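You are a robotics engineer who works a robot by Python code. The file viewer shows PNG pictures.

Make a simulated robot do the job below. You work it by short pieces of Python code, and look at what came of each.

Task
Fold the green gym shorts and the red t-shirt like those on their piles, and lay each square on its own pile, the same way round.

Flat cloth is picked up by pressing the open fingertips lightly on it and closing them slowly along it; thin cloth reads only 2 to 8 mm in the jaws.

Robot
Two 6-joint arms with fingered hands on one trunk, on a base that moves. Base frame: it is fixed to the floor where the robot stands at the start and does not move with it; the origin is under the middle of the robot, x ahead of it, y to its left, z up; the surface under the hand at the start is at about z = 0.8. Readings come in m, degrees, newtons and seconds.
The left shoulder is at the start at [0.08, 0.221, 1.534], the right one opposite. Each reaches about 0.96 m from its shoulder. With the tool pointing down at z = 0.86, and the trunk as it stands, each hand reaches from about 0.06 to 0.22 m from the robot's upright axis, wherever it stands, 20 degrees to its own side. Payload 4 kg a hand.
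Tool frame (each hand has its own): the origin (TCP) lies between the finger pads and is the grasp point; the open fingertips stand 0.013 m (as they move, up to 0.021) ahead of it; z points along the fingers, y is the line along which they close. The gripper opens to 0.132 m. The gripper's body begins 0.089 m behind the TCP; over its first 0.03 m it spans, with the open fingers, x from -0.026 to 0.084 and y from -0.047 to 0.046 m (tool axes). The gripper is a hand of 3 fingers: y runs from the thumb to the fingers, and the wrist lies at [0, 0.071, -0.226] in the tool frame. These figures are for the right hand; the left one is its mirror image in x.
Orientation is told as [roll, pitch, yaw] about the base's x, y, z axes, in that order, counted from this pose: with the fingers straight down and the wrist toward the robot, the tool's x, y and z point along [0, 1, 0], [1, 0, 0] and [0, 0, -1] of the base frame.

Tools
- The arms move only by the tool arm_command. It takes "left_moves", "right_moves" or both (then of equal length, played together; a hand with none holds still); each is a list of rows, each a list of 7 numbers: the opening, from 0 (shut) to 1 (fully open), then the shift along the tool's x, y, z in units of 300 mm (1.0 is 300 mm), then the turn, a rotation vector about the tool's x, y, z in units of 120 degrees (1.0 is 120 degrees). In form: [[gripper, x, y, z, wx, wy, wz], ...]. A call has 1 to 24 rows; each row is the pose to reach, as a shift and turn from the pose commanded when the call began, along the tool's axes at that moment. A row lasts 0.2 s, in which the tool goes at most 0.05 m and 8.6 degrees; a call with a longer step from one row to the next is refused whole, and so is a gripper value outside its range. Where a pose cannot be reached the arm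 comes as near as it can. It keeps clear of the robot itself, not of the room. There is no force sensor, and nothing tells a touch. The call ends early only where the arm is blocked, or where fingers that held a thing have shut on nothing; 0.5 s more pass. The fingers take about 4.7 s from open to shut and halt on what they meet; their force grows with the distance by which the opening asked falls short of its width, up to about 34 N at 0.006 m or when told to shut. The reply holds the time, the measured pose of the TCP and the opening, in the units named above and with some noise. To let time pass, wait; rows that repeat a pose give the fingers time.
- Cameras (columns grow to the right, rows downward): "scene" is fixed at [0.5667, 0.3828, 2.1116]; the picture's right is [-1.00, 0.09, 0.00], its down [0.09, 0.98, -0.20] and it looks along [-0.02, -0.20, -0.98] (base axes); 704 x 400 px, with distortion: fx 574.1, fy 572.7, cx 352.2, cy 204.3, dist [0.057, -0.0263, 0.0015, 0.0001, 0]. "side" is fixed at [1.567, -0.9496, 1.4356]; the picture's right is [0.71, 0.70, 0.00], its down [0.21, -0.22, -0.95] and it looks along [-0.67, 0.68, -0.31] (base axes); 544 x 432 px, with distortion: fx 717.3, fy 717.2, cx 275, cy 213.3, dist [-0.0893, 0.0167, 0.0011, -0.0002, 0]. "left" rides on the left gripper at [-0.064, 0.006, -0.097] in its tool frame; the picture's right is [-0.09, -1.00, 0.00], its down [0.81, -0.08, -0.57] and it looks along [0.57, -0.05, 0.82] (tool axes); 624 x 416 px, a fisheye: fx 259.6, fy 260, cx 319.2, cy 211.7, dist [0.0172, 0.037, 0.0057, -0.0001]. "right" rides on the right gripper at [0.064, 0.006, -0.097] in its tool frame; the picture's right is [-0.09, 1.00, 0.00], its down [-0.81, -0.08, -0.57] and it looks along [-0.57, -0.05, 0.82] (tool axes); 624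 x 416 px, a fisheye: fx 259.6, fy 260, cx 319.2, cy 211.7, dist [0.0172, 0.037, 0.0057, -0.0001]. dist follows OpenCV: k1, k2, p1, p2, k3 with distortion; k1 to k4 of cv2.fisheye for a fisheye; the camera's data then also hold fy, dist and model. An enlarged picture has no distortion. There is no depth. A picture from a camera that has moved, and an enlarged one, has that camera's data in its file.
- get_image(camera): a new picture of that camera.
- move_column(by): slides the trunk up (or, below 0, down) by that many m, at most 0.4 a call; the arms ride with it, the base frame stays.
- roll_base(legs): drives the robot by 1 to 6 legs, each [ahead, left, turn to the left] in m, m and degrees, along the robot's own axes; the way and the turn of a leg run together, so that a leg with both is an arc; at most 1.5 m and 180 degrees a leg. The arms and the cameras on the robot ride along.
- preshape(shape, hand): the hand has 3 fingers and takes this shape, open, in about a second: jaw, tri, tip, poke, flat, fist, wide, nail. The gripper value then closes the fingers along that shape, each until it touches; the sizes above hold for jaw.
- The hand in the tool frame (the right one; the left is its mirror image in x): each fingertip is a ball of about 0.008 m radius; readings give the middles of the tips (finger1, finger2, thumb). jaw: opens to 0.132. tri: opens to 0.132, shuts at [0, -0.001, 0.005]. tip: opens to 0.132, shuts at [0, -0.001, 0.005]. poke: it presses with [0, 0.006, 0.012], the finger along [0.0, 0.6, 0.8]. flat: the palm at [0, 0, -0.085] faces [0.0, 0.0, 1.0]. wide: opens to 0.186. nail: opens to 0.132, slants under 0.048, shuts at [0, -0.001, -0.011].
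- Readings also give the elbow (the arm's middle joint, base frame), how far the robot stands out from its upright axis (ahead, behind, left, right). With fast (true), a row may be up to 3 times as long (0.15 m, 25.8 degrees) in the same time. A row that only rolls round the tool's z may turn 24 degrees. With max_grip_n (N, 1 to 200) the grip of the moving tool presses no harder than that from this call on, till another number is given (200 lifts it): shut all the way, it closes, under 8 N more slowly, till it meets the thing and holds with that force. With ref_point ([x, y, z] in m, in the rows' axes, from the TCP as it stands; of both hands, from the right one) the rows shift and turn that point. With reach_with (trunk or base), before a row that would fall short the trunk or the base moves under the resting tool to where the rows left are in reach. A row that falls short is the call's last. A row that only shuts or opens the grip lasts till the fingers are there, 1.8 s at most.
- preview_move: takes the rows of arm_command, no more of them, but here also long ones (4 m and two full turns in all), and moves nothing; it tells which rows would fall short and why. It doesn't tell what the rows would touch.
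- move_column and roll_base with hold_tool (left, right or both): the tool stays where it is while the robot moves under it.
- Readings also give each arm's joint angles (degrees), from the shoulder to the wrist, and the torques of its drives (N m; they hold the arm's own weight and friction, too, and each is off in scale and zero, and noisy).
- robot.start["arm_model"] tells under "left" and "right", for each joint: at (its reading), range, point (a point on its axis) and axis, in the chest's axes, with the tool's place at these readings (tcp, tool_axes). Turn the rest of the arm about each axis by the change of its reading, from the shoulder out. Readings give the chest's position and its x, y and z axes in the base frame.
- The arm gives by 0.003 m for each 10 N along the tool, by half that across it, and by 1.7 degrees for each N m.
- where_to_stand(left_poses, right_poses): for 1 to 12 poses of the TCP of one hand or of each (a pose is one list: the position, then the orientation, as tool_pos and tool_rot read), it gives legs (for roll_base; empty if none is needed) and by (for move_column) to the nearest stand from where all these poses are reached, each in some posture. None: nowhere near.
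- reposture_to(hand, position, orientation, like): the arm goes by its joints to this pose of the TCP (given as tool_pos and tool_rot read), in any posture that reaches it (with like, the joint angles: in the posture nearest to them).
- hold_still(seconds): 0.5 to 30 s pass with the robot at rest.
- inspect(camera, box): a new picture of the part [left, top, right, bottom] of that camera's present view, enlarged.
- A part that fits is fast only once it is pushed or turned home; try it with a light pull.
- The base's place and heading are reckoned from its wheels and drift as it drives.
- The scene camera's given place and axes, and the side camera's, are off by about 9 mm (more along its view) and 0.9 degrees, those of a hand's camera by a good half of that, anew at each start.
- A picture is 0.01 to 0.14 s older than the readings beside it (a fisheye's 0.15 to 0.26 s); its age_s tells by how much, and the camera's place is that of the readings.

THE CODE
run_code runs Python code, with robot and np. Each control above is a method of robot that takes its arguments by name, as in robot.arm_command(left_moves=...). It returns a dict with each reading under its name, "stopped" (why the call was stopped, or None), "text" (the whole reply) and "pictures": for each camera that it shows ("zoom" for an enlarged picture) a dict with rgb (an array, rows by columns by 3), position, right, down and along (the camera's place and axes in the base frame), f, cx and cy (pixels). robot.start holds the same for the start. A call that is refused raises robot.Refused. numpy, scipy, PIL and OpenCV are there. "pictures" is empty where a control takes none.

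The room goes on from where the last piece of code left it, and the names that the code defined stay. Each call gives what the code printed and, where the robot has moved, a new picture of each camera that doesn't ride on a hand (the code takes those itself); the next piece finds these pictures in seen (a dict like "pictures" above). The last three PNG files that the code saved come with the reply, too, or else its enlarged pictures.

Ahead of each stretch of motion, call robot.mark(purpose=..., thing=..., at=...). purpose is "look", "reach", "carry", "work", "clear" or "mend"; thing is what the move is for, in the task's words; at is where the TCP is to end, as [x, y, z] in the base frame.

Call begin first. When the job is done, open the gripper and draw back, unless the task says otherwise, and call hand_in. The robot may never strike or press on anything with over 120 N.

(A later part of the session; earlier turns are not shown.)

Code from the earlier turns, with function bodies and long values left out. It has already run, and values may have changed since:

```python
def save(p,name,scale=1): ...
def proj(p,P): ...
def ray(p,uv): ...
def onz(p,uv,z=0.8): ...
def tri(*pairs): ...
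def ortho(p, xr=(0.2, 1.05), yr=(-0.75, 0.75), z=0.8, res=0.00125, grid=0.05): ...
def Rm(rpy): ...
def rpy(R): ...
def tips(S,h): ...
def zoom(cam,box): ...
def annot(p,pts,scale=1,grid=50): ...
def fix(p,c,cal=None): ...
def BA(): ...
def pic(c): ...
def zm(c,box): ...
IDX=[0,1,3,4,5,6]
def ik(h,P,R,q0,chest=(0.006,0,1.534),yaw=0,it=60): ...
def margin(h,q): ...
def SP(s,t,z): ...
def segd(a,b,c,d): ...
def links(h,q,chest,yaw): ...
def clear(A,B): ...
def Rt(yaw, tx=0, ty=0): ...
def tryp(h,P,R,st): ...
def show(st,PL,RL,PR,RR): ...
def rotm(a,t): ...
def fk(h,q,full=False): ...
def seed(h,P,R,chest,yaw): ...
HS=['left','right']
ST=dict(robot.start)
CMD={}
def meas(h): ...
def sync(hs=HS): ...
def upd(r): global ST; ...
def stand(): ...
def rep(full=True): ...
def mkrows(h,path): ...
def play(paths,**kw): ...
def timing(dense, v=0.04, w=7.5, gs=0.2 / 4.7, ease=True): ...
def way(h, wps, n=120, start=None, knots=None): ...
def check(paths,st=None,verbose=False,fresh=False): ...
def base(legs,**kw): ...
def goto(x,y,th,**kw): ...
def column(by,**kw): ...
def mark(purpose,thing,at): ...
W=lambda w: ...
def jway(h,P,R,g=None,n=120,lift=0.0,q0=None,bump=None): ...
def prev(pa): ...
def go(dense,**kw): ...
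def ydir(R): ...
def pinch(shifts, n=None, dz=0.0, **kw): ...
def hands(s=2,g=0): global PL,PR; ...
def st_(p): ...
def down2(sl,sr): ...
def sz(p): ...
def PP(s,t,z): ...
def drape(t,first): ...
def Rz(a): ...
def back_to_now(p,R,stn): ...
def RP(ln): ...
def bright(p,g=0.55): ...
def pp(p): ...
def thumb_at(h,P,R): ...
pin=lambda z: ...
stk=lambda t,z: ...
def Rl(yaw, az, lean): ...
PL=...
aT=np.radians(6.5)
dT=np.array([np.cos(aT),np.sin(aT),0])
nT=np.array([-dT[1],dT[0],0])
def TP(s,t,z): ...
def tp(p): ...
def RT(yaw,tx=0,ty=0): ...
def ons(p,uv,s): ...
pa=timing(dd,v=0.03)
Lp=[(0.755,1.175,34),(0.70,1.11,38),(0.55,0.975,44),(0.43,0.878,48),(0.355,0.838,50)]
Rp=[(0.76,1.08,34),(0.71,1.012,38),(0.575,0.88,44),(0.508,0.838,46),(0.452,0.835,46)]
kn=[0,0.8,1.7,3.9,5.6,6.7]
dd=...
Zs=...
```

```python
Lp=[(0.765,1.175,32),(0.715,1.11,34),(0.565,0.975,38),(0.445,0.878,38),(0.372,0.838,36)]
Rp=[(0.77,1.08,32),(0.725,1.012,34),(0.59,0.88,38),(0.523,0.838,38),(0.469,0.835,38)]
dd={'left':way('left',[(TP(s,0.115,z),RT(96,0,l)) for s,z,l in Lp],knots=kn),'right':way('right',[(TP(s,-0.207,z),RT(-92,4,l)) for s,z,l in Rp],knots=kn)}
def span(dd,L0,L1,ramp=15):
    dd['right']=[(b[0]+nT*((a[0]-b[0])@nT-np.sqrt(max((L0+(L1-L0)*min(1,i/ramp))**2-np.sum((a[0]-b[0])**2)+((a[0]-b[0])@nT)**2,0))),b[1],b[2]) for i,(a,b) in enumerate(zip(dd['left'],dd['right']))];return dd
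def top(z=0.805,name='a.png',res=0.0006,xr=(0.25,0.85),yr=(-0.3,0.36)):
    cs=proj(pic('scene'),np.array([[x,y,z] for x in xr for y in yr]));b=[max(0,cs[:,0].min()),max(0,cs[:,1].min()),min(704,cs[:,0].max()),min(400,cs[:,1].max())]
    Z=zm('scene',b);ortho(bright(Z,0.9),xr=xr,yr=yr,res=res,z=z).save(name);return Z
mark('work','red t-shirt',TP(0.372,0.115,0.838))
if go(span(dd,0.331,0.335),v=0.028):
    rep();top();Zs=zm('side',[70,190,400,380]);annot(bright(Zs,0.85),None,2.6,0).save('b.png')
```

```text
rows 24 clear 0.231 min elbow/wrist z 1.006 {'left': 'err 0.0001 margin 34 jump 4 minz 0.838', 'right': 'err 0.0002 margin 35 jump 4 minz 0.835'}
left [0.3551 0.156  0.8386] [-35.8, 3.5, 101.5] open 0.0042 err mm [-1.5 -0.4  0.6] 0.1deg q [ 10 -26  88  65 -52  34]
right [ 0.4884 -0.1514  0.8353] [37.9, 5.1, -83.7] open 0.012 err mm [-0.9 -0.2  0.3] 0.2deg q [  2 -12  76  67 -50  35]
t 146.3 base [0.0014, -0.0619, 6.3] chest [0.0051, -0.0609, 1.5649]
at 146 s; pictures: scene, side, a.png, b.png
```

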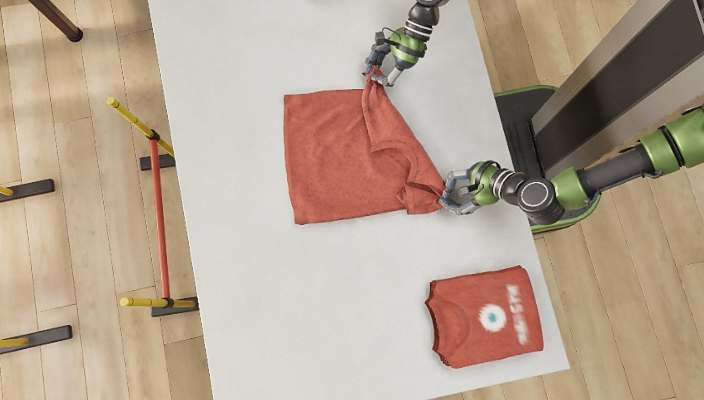

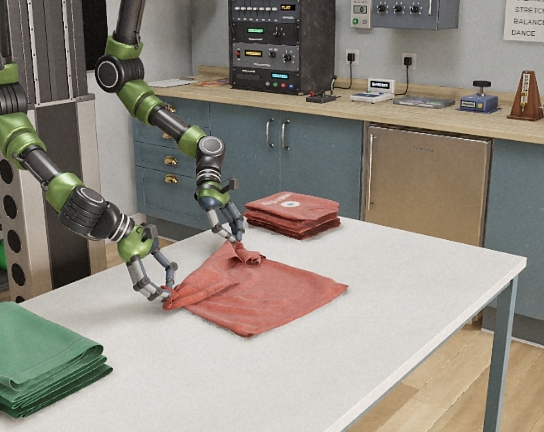

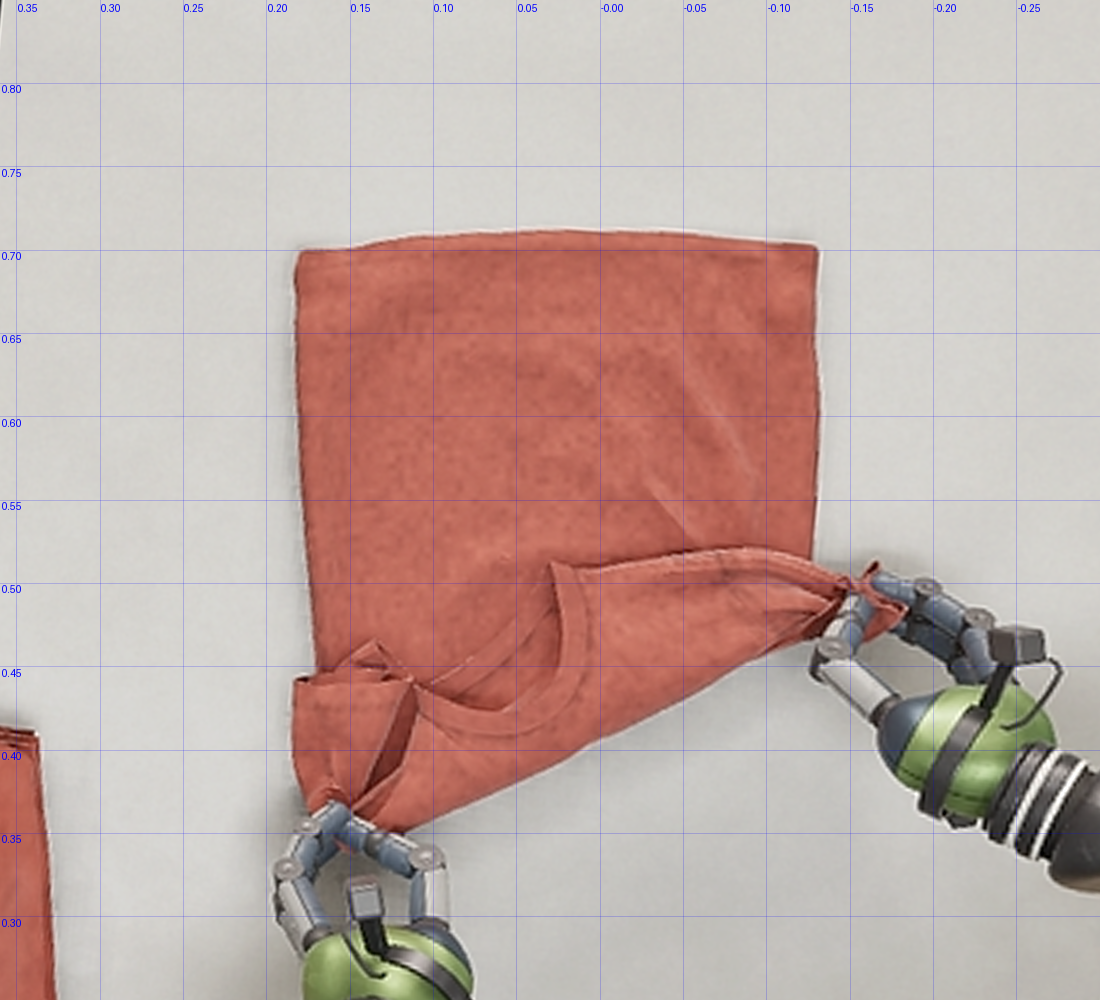

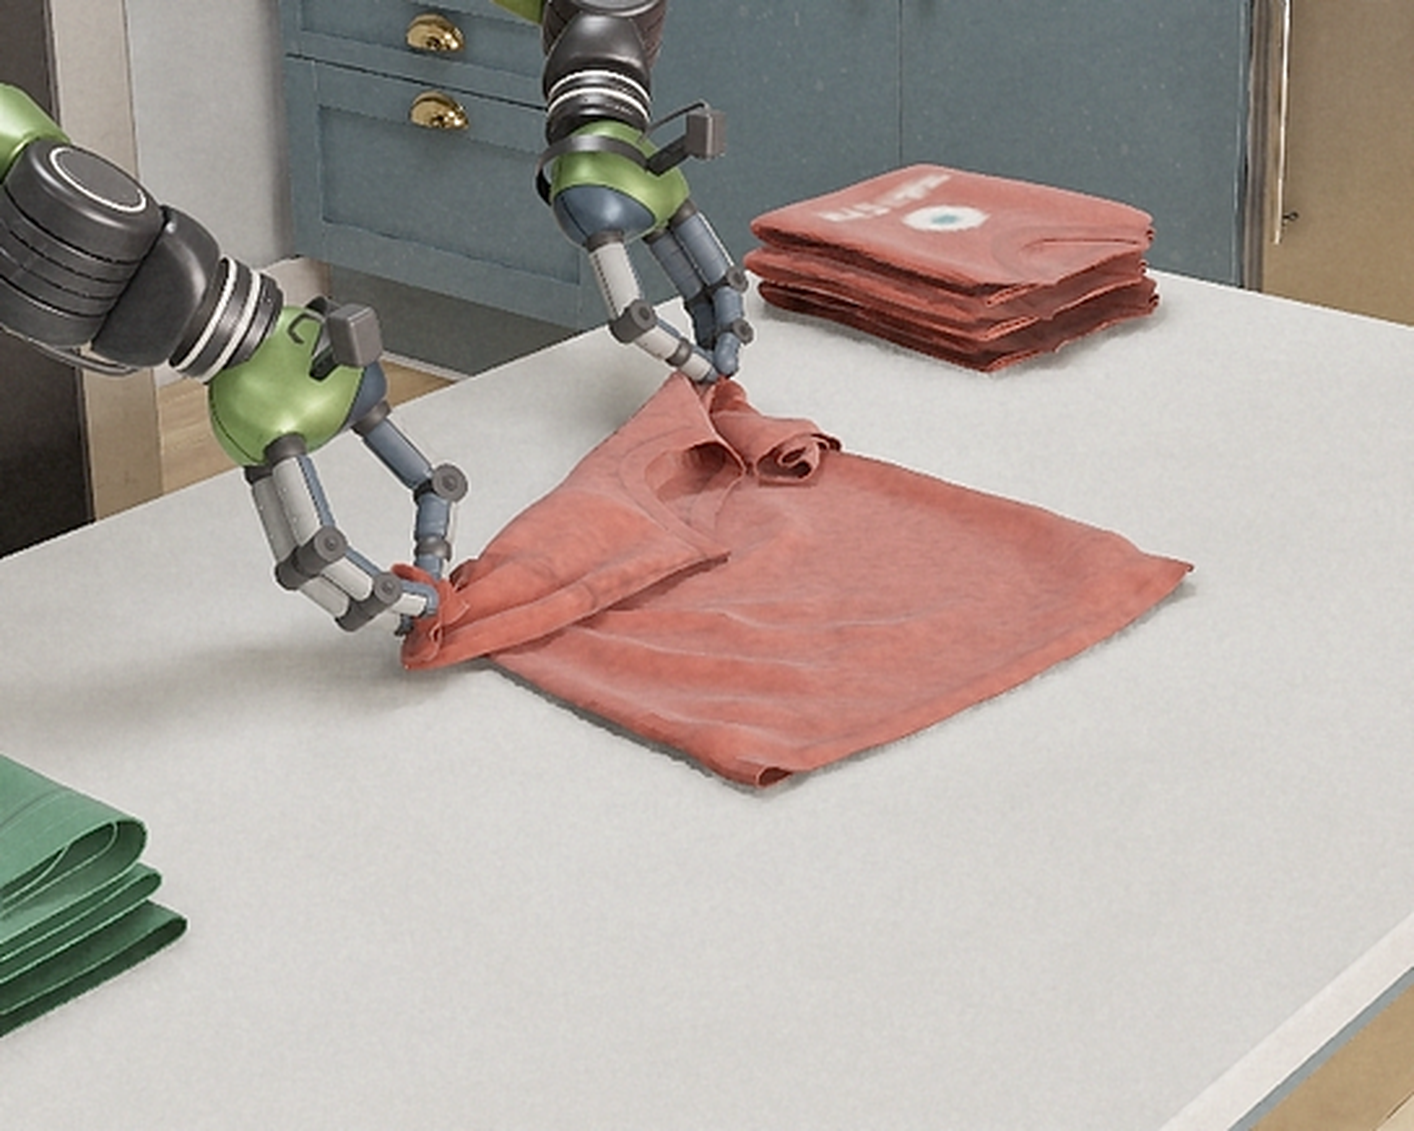

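```python
p=CMD['right'][0].copy();R=CMD['right'][1]
mark('reach','red t-shirt',[0.53,-0.07,0.88])
if go({'right':way('right',[(p+[0,-0.004,-0.006],R,W(0.02)),(p+[0,-0.012,-0.002],R,W(0.04)),(p+[-0.005,-0.015,0.05],RT(-92,2,25),W(0.045)),(np.array([0.50,-0.13,0.91]),RT(-92,0,12),W(0.05))],knots=[0,1,2,3,4])},v=0.025,gs=W(0.008)):
    rep();Zt=top(xr=(0.28,0.75),yr=(-0.27,0.27),res=0.0005);Zs=zm('side',[140,220,330,345]);annot(bright(Zs,0.85),None,2.4).save('b.png');PR=pic('right');annot(bright(PR,0.85),None,2).save('c.png')
```

```text
rows 11 clear 0.233 min elbow/wrist z 1.000 {'right': 'err 0.0001 margin 41 jump 13 minz 0.829'}
left [0.3554 0.1561 0.8386] [-35.8, 3.5, 101.5] open 0.0042 err mm [-1.2 -0.3  0.6] 0.1deg q [ 10 -26  88  65 -52  34]
right [ 0.4994 -0.1297  0.9107] [12.1, 0.5, -85.4] open 0.0496 err mm [-0.6  0.3  0.7] 0.1deg q [ -4  -3  90  41 -74  85]
t 149.2 base [0.0014, -0.0619, 6.3] chest [0.0054, -0.0608, 1.5649]
at 149 s; pictures: scene, side, a.png, b.png, c.png
```

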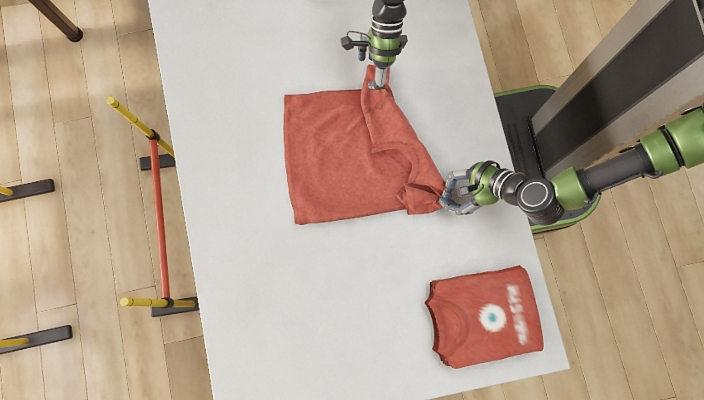

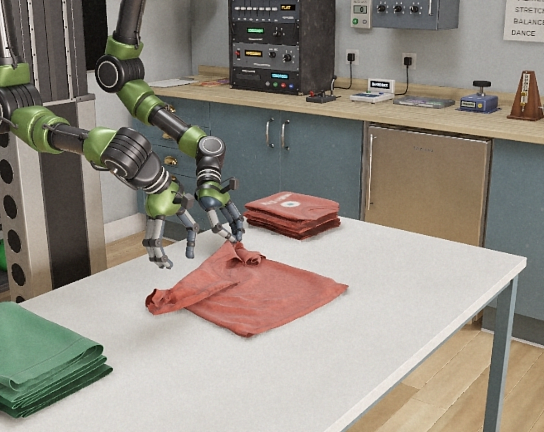

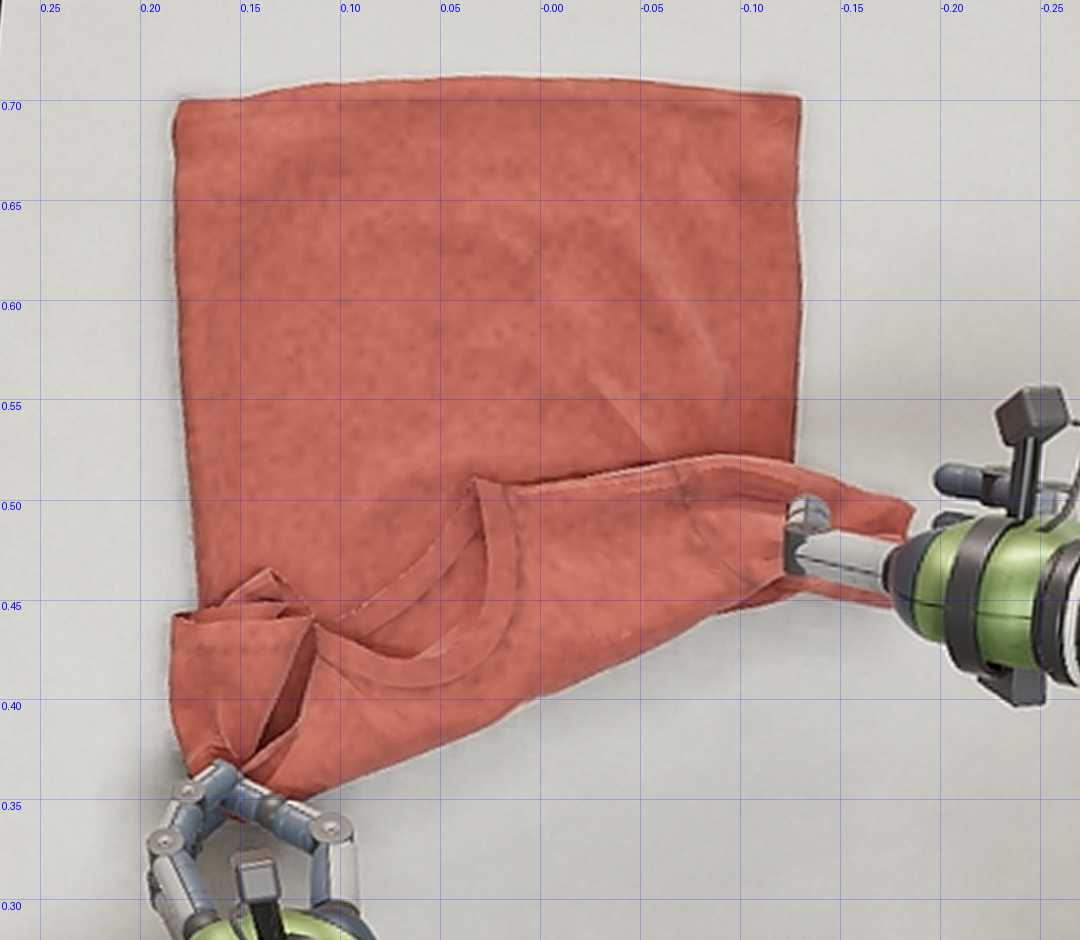

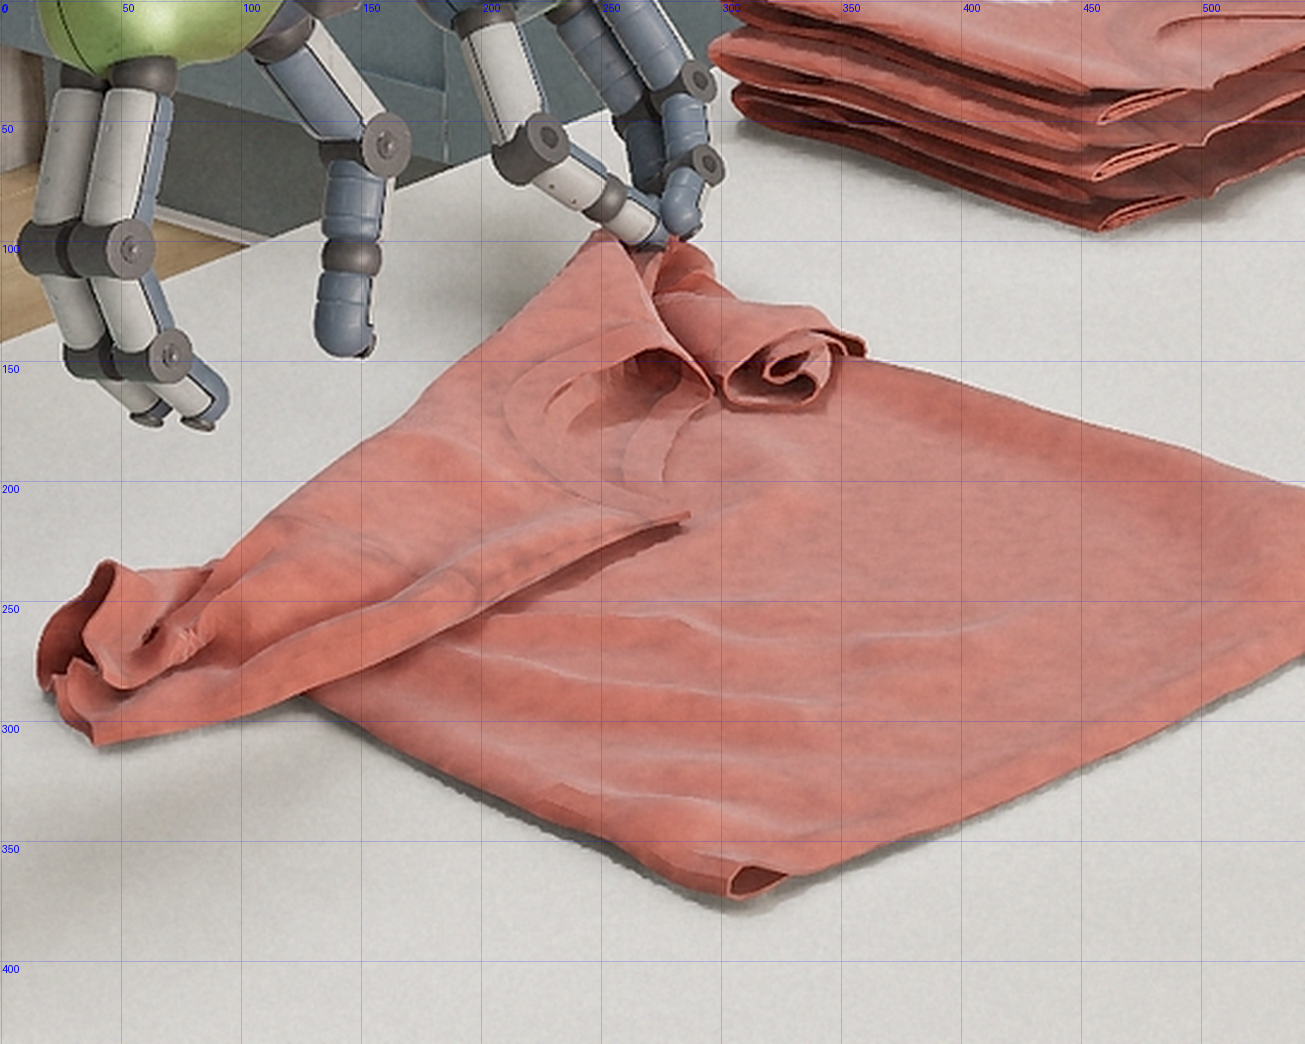

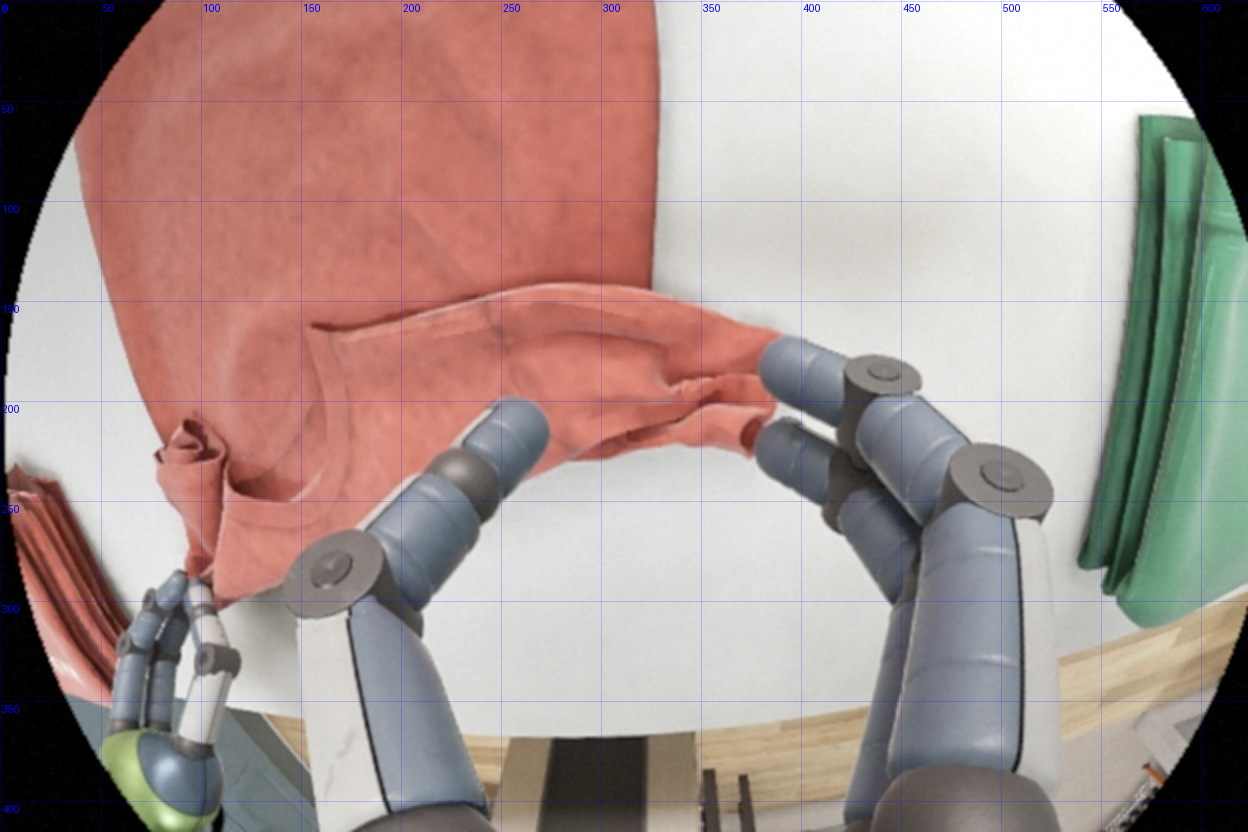

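```python
print('HSP A',tri((Zs,(287,213)),(PR,(155,162))),'shoulder A',tri((Zs,(197,255)),(PR,(243,148))))
sc=pic('scene');print('hem R',onz(Zs,(303,372),0.803),onz(Zt,proj(Zt,np.array([0.701,-0.13,0.805])),0.805))
for yw in (0,-10,-20,-30):
    for P in ([0.497,-0.02,0.8175],[0.48,-0.02,0.8175],[0.497,-0.02,0.85]):
        q,e,Lk=tryp('right',P,Rt(yw),stand());print(yw,P,q[IDX].round(),'%.4f'%e,'%.3f'%clear(Lk,links('left',np.array(ST['left_joint angles']),(stand()[0],stand()[1],stand()[3]),stand()[2])))
for yw,ln in ((-20,25),(-30,30),(-10,30)):
    q,e,Lk=tryp('right',[0.335,-0.075,0.83],Rt(yw,0,ln),stand());print(yw,ln,q[IDX].round(),'%.4f'%e,'%.3f'%clear(Lk,links('left',np.array(ST['left_joint angles']),(stand()[0],stand()[1],stand()[3]),stand()[2])))
```

```text
HSP A (array([0.51006495, 0.03351973, 0.80892276]), [0.0025, 0.0025]) shoulder A (array([ 0.51640231, -0.06027395,  0.80807747]), [0.0001, 0.0001])
hem R [ 0.6969737  -0.12537793  0.803     ] [ 0.701 -0.13   0.805]
0 [0.497, -0.02, 0.8175] [-22.  35.  22.  17. -93.  24.] 0.0237 0.154
0 [0.48, -0.02, 0.8175] [-23.  34.  22.  18. -92.  24.] 0.0137 0.144
0 [0.497, -0.02, 0.85] [-22.  39.  17.  18. -92.  23.] 0.0002 0.159
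-10 [0.497, -0.02, 0.8175] [-21.  34.  22.  23. -90.  30.] 0.0193 0.155
-10 [0.48, -0.02, 0.8175] [-22.  34.  22.  23. -89.  31.] 0.0070 0.144
-10 [0.497, -0.02, 0.85] [-21.  34.  26.  23. -94.  32.] 0.0000 0.159
-20 [0.497, -0.02, 0.8175] [-20.  34.  22.  27. -86.  37.] 0.0138 0.156
-20 [0.48, -0.02, 0.8175] [-21.  38.  12.  29. -81.  35.] 0.0008 0.145
-20 [0.497, -0.02, 0.85] [-20.  31.  33.  28. -93.  40.] 0.0001 0.159
-30 [0.497, -0.02, 0.8175] [-19.  35.  17.  32. -80.  42.] 0.0052 0.155
-30 [0.48, -0.02, 0.8175] [-20.  30.  27.  33. -83.  45.] 0.0000 0.145
-30 [0.497, -0.02, 0.85] [-19.  28.  38.  32. -91.  49.] 0.0000 0.159
-20 25 [-35. -15.  89.  19. -76.  54.] 0.0000 0.114
-30 30 [-37. -18.  90.  20. -65.  61.] 0.0000 0.114
-10 30 [-40. -15.  89.  12. -76.  51.] 0.0000 0.114
at 149 s; pictures: none, as the robot has not moved
```

```python
gA=np.array([0.495,-0.038,0.8174]);RA=Rt(-84);sync(['right'])
mark('reach','red t-shirt',gA)
if go({'right':way('right',[(gA+[0,-0.01,0.04],RA,W(0.046)),(gA+[0,0,0.012],RA),(gA,RA)],knots=[0,3,4,4.6])},v=0.02):
    rep();mark('work','red t-shirt',gA)
    pinch({'right':np.zeros(3)},dz=-0.0005);rep();print(ST['right_fingertips'])
    annot(bright(pic('right'),0.8),None,1.8,0).save('a.png');annot(bright(zm('side',[140,220,330,345]),0.85),None,2.2,0).save('b.png')
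```

```text
rows 9 clear 0.167 min elbow/wrist z 1.018 {'right': 'err 0.0000 margin 41 jump 7 minz 0.817'}
left [0.3552 0.1562 0.8386] [-35.9, 3.5, 101.5] open 0.0042 err mm [-1.4 -0.2  0.6] 0.2deg q [ 10 -26  88  65 -52  34]
right [ 0.4951 -0.0382  0.8182] [0.0, -0.1, -84.0] open 0.0456 err mm [ 0.1 -0.2  0.8] 0.1deg q [-16  14  54  44 -63  87]
t 151.6 base [0.0014, -0.0619, 6.3] chest [0.0055, -0.0604, 1.565]
left [0.3555 0.1563 0.8385] [-35.8, 3.5, 101.5] open 0.0042 err mm [-1.1 -0.1  0.5] 0.1deg q [ 10 -26  88  65 -52  34]
right [ 0.4957 -0.0383  0.817 ] [0.0, -0.1, -83.9] open 0.0132 err mm [ 0.7 -0.3  0.1] 0.1deg q [-16  14  54  44 -62  87]
t 155.1 base [0.0014, -0.0619, 6.3] chest [0.006, -0.0604, 1.5649]
[[0.0115, 0.0102, 0.0025], [-0.0117, 0.0101, 0.003], [0.0004, -0.0066, -0.0003]]
at 155 s; pictures: scene, side, a.png, b.png
```

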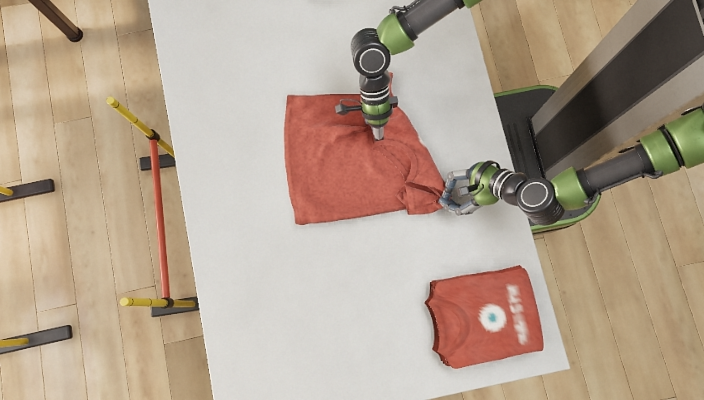

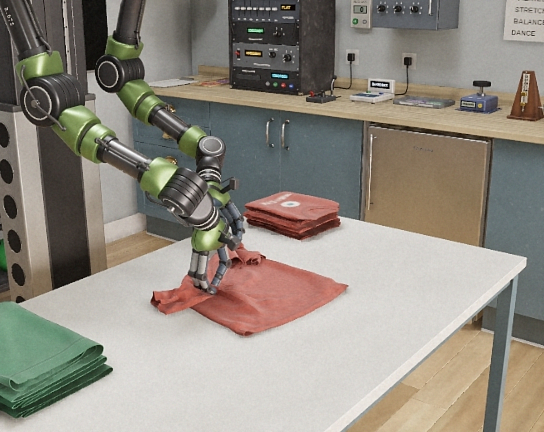

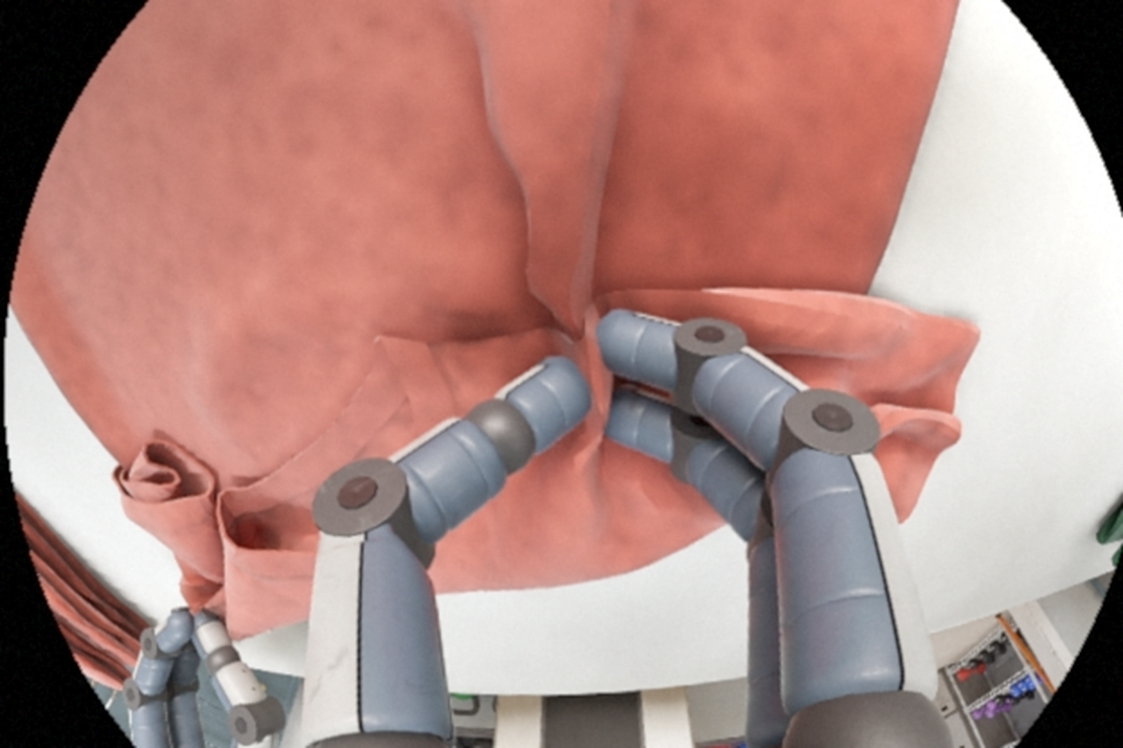

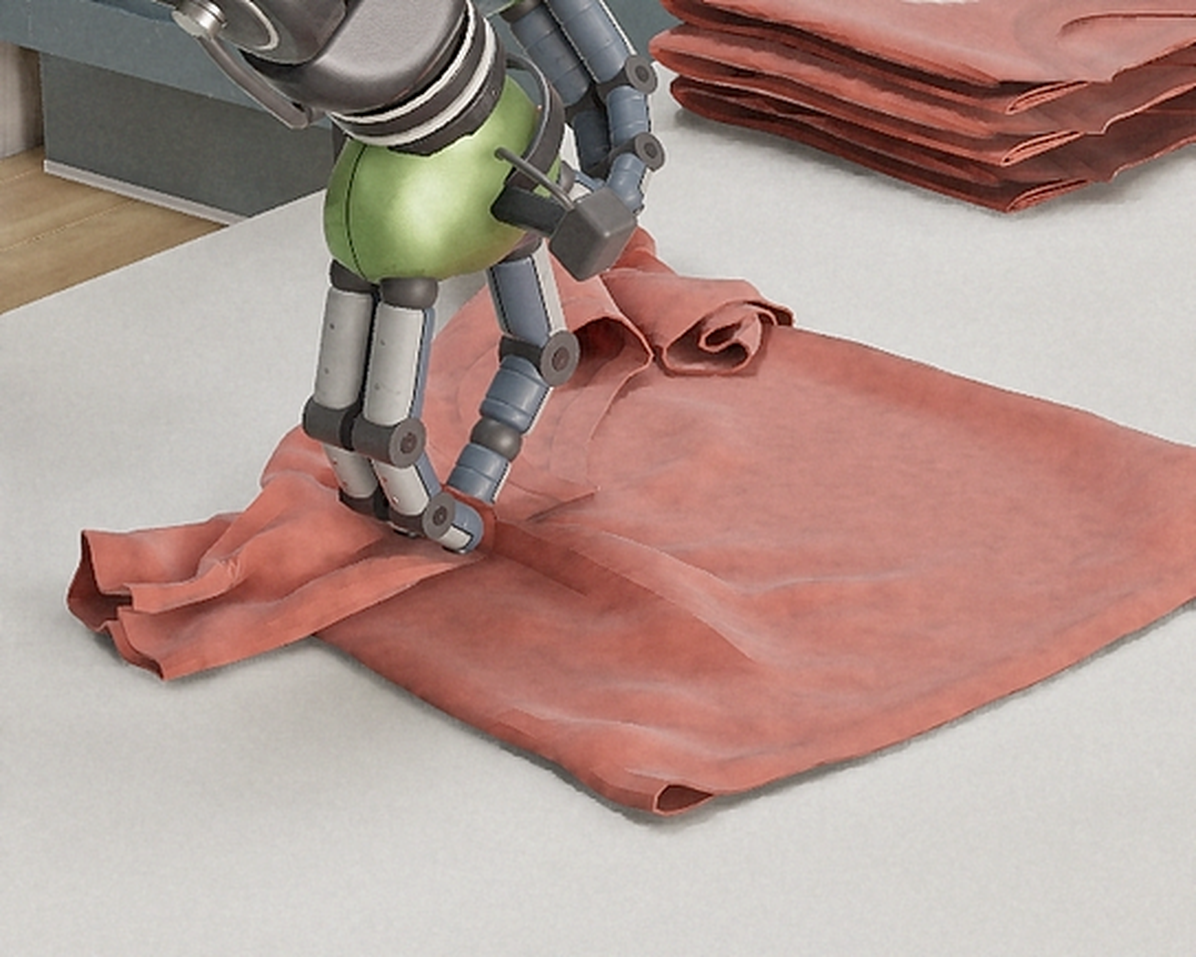

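```python
mark('work','red t-shirt',[0.34,-0.09,0.83])
if go({'right':way('right',[(gA+[-0.012,-0.004,0.045],Rt(-84,0,4))])},v=0.018):
    rep();annot(bright(pic('right'),0.8),None,1.6,0).save('a.png');annot(bright(zm('side',[140,220,330,345]),0.85),None,2,0).save('b.png')
```

```text
rows 5 clear 0.161 min elbow/wrist z 1.018 {'right': 'err 0.0000 margin 48 jump 6 minz 0.823'}
left [0.3557 0.1563 0.8384] [-35.8, 3.5, 101.5] open 0.0042 err mm [-0.9 -0.1  0.4] 0.1deg q [ 10 -26  88  65 -52  34]
right [ 0.4833 -0.0422  0.8625] [3.9, -0.6, -83.9] open 0.0132 err mm [ 0.3 -0.2  0.1] 0.2deg q [-17   5  73  40 -67  94]
t 156.6 base [0.0014, -0.0619, 6.3] chest [0.0059, -0.0604, 1.5649]
at 157 s; pictures: scene, side, a.png, b.png
```

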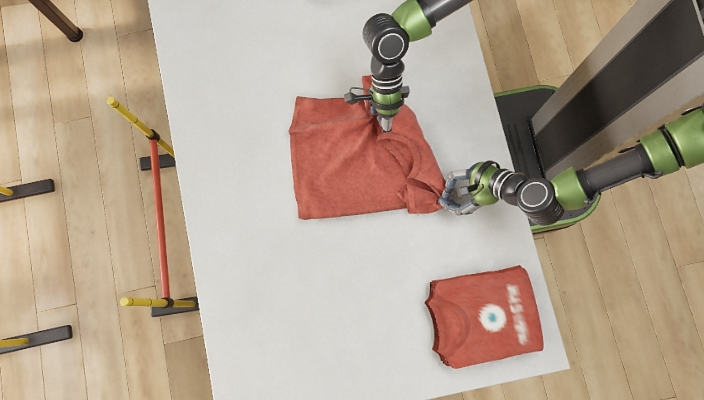

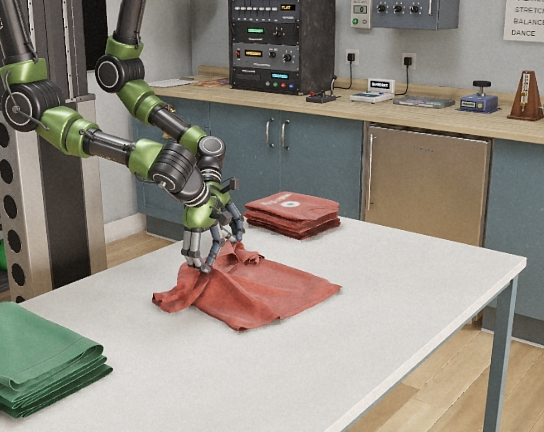

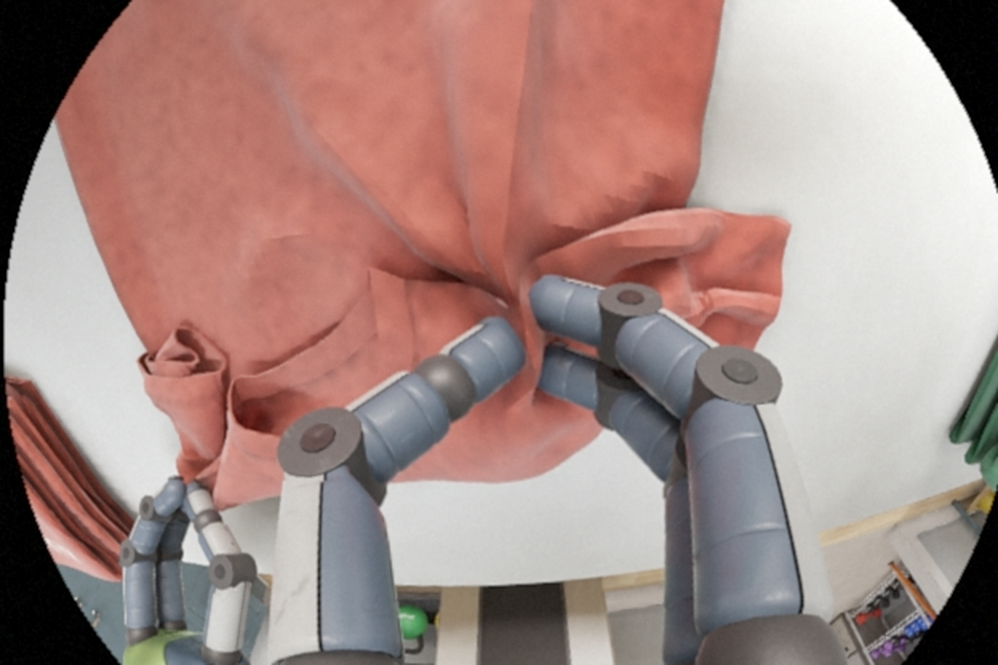

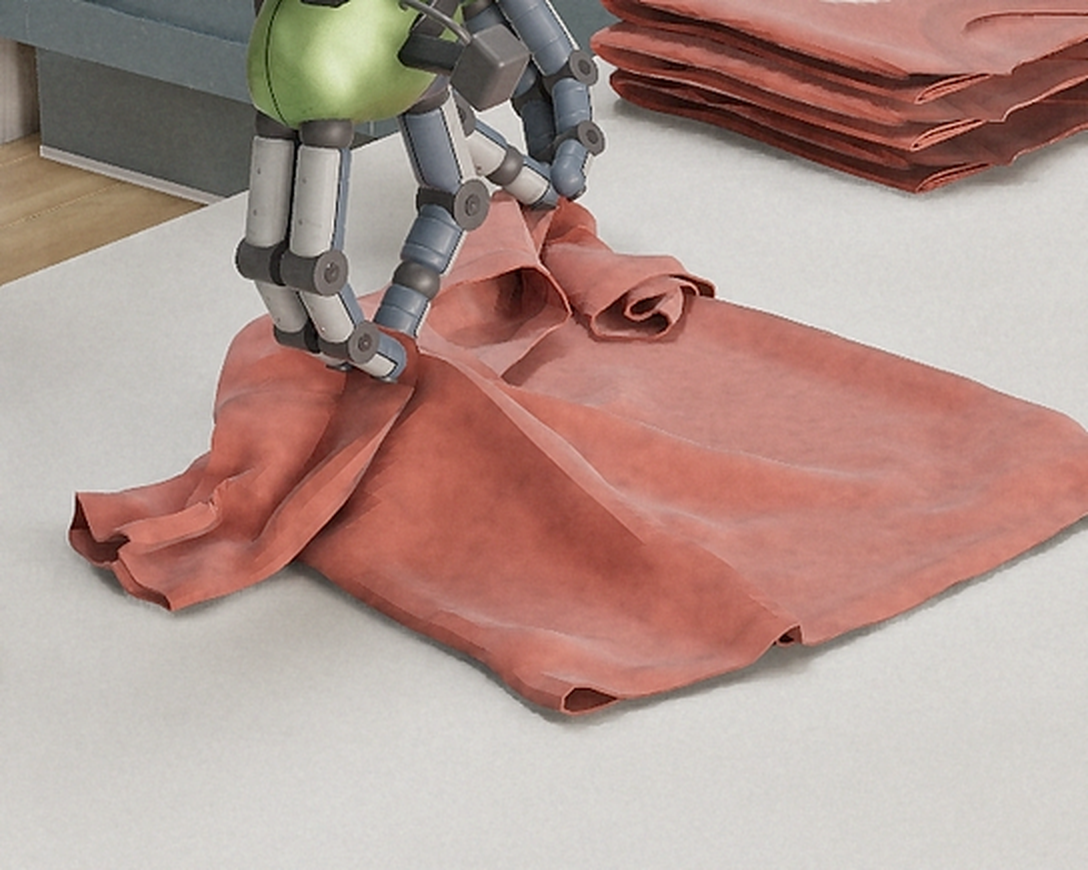

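```python
pl,Rl0=CMD['left'];pr,Rr_=CMD['right'];dz=0.19
mark('mend','red t-shirt',[0.67,0.14,0.87])
ok=go({'left':way('left',[(pl+[0,0,-0.002],Rl0,W(0.018)),(pl+[-0.003,0,0.002],Rl0,W(0.036))]),'right':way('right',[(pr+[0.006,0,-0.018],Rr_,W(0.018)),(pr+[0.008,0,-0.02],Rr_,W(0.036))])},gs=W(0.008),ease=False)
ok=ok and go({'left':way('left',[(pl+[-0.002,0,0.05],RT(94,0,28)),([0.50,0.15,0.99],Rt(91,0,12)),([0.665,0.14,0.87+dz],Rt(90))],knots=[0,1,2.5,4]),
              'right':way('right',[(pr+[0.008,0,0.035],Rr_),([0.57,-0.07,1.0],Rt(-88,0,3)),([0.665,-0.09,0.87+dz],Rt(-90))],knots=[0,1,2.5,4])},v=0.04)
if ok:
    column(-dz);rep();hands(2,50)
```

```text
rows 5 clear 0.159 min elbow/wrist z 1.014 {'left': 'err 0.0001 margin 40 jump 1 minz 0.836', 'right': 'err 0.0002 margin 50 jump 4 minz 0.842'}
rows 12 clear 0.120 min elbow/wrist z 1.042 {'left': 'err 0.0001 margin 17 jump 14 minz 0.856', 'right': 'err 0.0002 margin 25 jump 9 minz 0.862'}
left [0.6639 0.1388 0.8713] [0.1, -0.1, 90.0] open 0.0346 err mm [0. 0. 0.] 0.0deg q [ -2  38  59  40 -97  91]
right [ 0.6651 -0.0907  0.8696] [-0.1, -0.1, -90.0] open 0.0358 err mm [0. 0. 0.] 0.0deg q [ -5  30  70  39 -91 106]
t 164.2 base [0.0014, -0.0619, 6.3] chest [0.0086, -0.0604, 1.3747]
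at 164 s; pictures: scene, side, a.png, b.png
```

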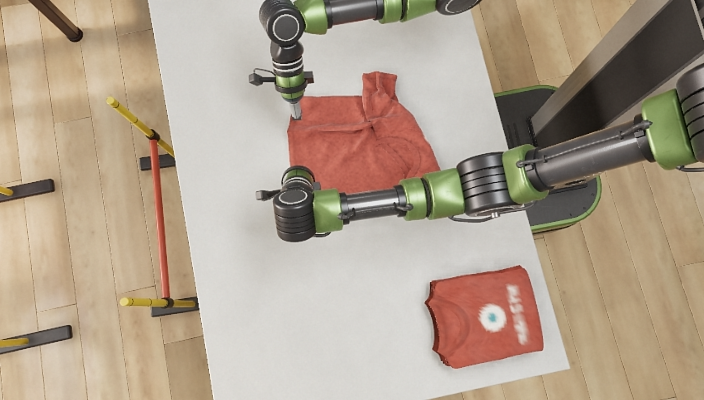

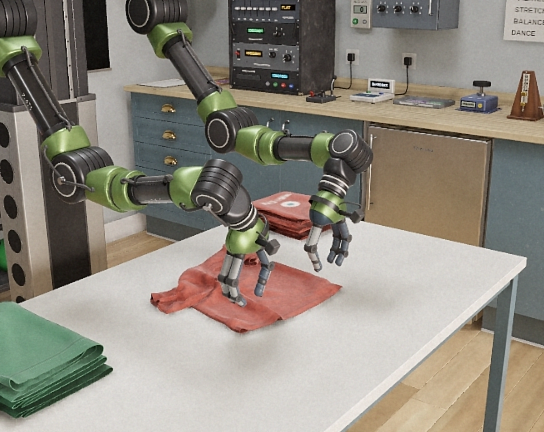

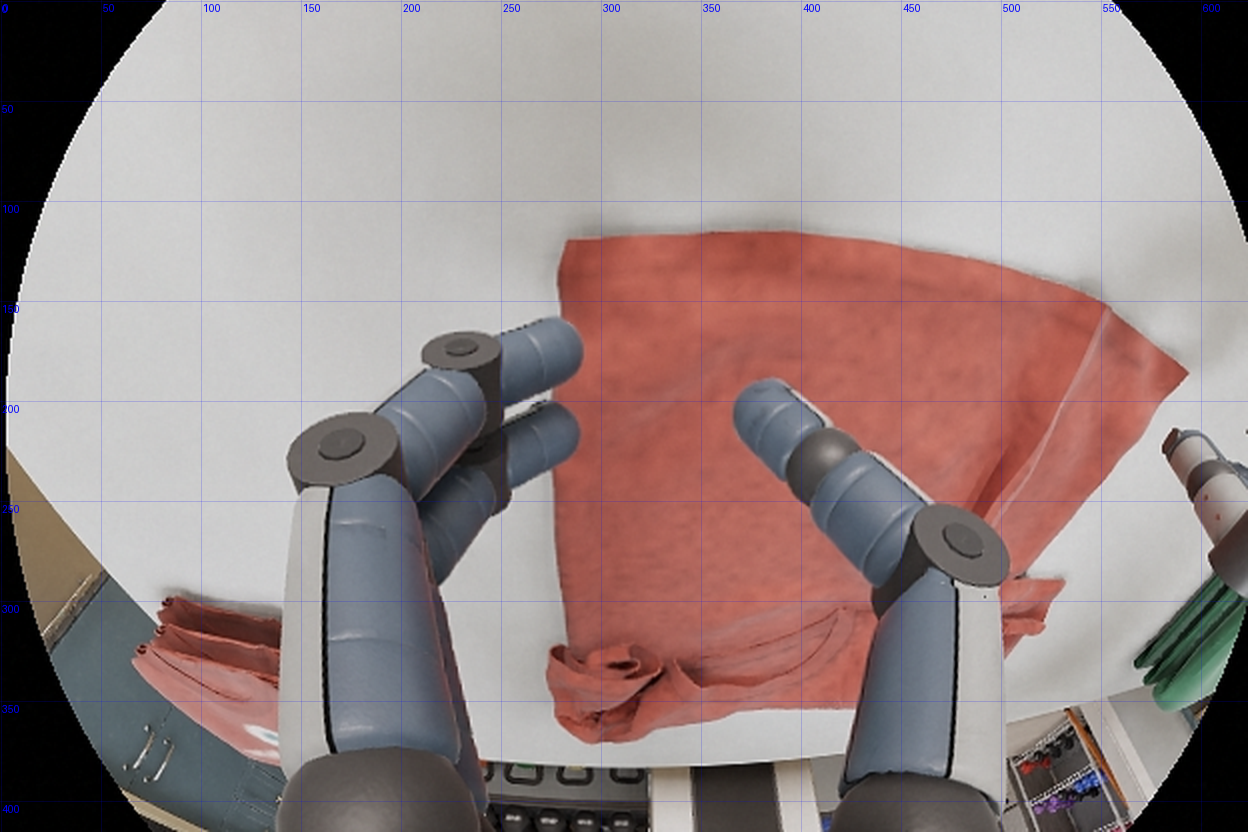

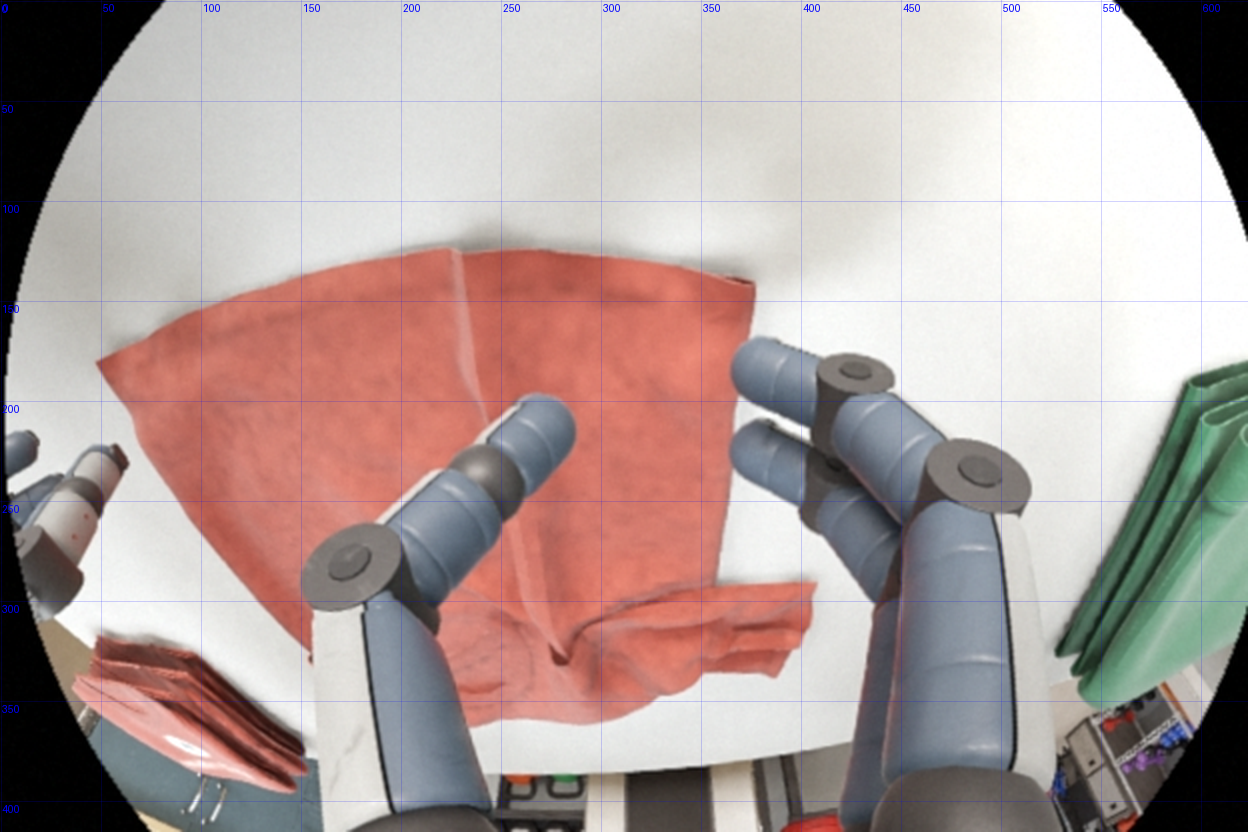

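```python
cL=onz(PL,(283,119),0.805);eL=onz(PL,(279,160),0.805);cR=onz(PR,(376,141),0.805);eR=onz(PR,(370,180),0.805);print(cL,eL,cR,eR,onz(PL,(340,116),0.805),onz(PR,(320,130),0.805))
RL_=Rt(90);RR_=Rt(-94)
gL=np.array([cL[0]-0.021,cL[1]-0.003-0.026,0.8137]);gR=np.array([cR[0]-0.019,cR[1]+0.004+0.026,0.8137]);print(gL,gR)
mark('reach','red t-shirt',gL)
if go({'left':way('left',[(gL+[0,0,0.018],RL_,W(0.037)),(gL,RL_)],knots=[0,2,3]),'right':way('right',[(gR+[0,0,0.018],RR_,W(0.037)),(gR,RR_)],knots=[0,2,3])},v=0.018):
    rep();mark('work','red t-shirt',gL)
    pinch({'left':np.zeros(3),'right':np.zeros(3)},dz=-0.0022);rep()
    for h in HS: print(ST[h+'_fingertips'])
    annot(bright(zm('left',[210,100,450,290]),0.8),None,1.3,0).save('a.png');annot(bright(zm('right',[210,100,450,290]),0.8),None,1.3,0).save('b.png')
```

```text
[0.68415944 0.17055641 0.805     ] [0.65475509 0.1722332  0.805     ] [ 0.67642025 -0.12611174  0.805     ] [ 0.64743377 -0.1222422   0.805     ] [0.68948055 0.13437754 0.805     ] [ 0.68643949 -0.09008091  0.805     ]
[0.66315944 0.14155641 0.8137    ] [ 0.65742025 -0.09611174  0.8137    ]
rows 5 clear 0.122 min elbow/wrist z 1.039 {'left': 'err 0.0001 margin 20 jump 4 minz 0.814', 'right': 'err 0.0001 margin 25 jump 3 minz 0.814'}
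left [0.6636 0.1424 0.8165] [-0.4, 0.1, 90.0] open 0.0364 err mm [0.4 0.8 2.8] 0.4deg q [ -2  38  48  40 -89  84]
right [ 0.6577 -0.0957  0.8158] [0.3, 0.0, -94.0] open 0.0364 err mm [0.3 0.4 2.1] 0.3deg q [ -5  28  66  39 -83 104]
t 165.8 base [0.0014, -0.0619, 6.3] chest [0.0071, -0.0607, 1.375]
left [0.6636 0.1423 0.8136] [-0.3, -0.1, 90.0] open 0.0104 err mm [0.4 0.7 2.1] 0.3deg q [ -2  39  47  40 -89  84]
right [ 0.6575 -0.0956  0.8127] [0.2, -0.1, -94.0] open 0.0088 err mm [0.1 0.5 1.2] 0.2deg q [ -5  28  65  39 -82 103]
t 169.7 base [0.0014, -0.0619, 6.3] chest [0.0076, -0.0606, 1.3749]
[[-0.0118, 0.008, 0.003], [0.0119, 0.0088, 0.0033], [-0.0002, -0.0052, -0.0015]]
[[0.0116, 0.006, 0.0019], [-0.012, 0.0063, 0.0022], [-0.0002, -0.0043, 0.001]]
at 170 s; pictures: scene, side, a.png, b.png
```

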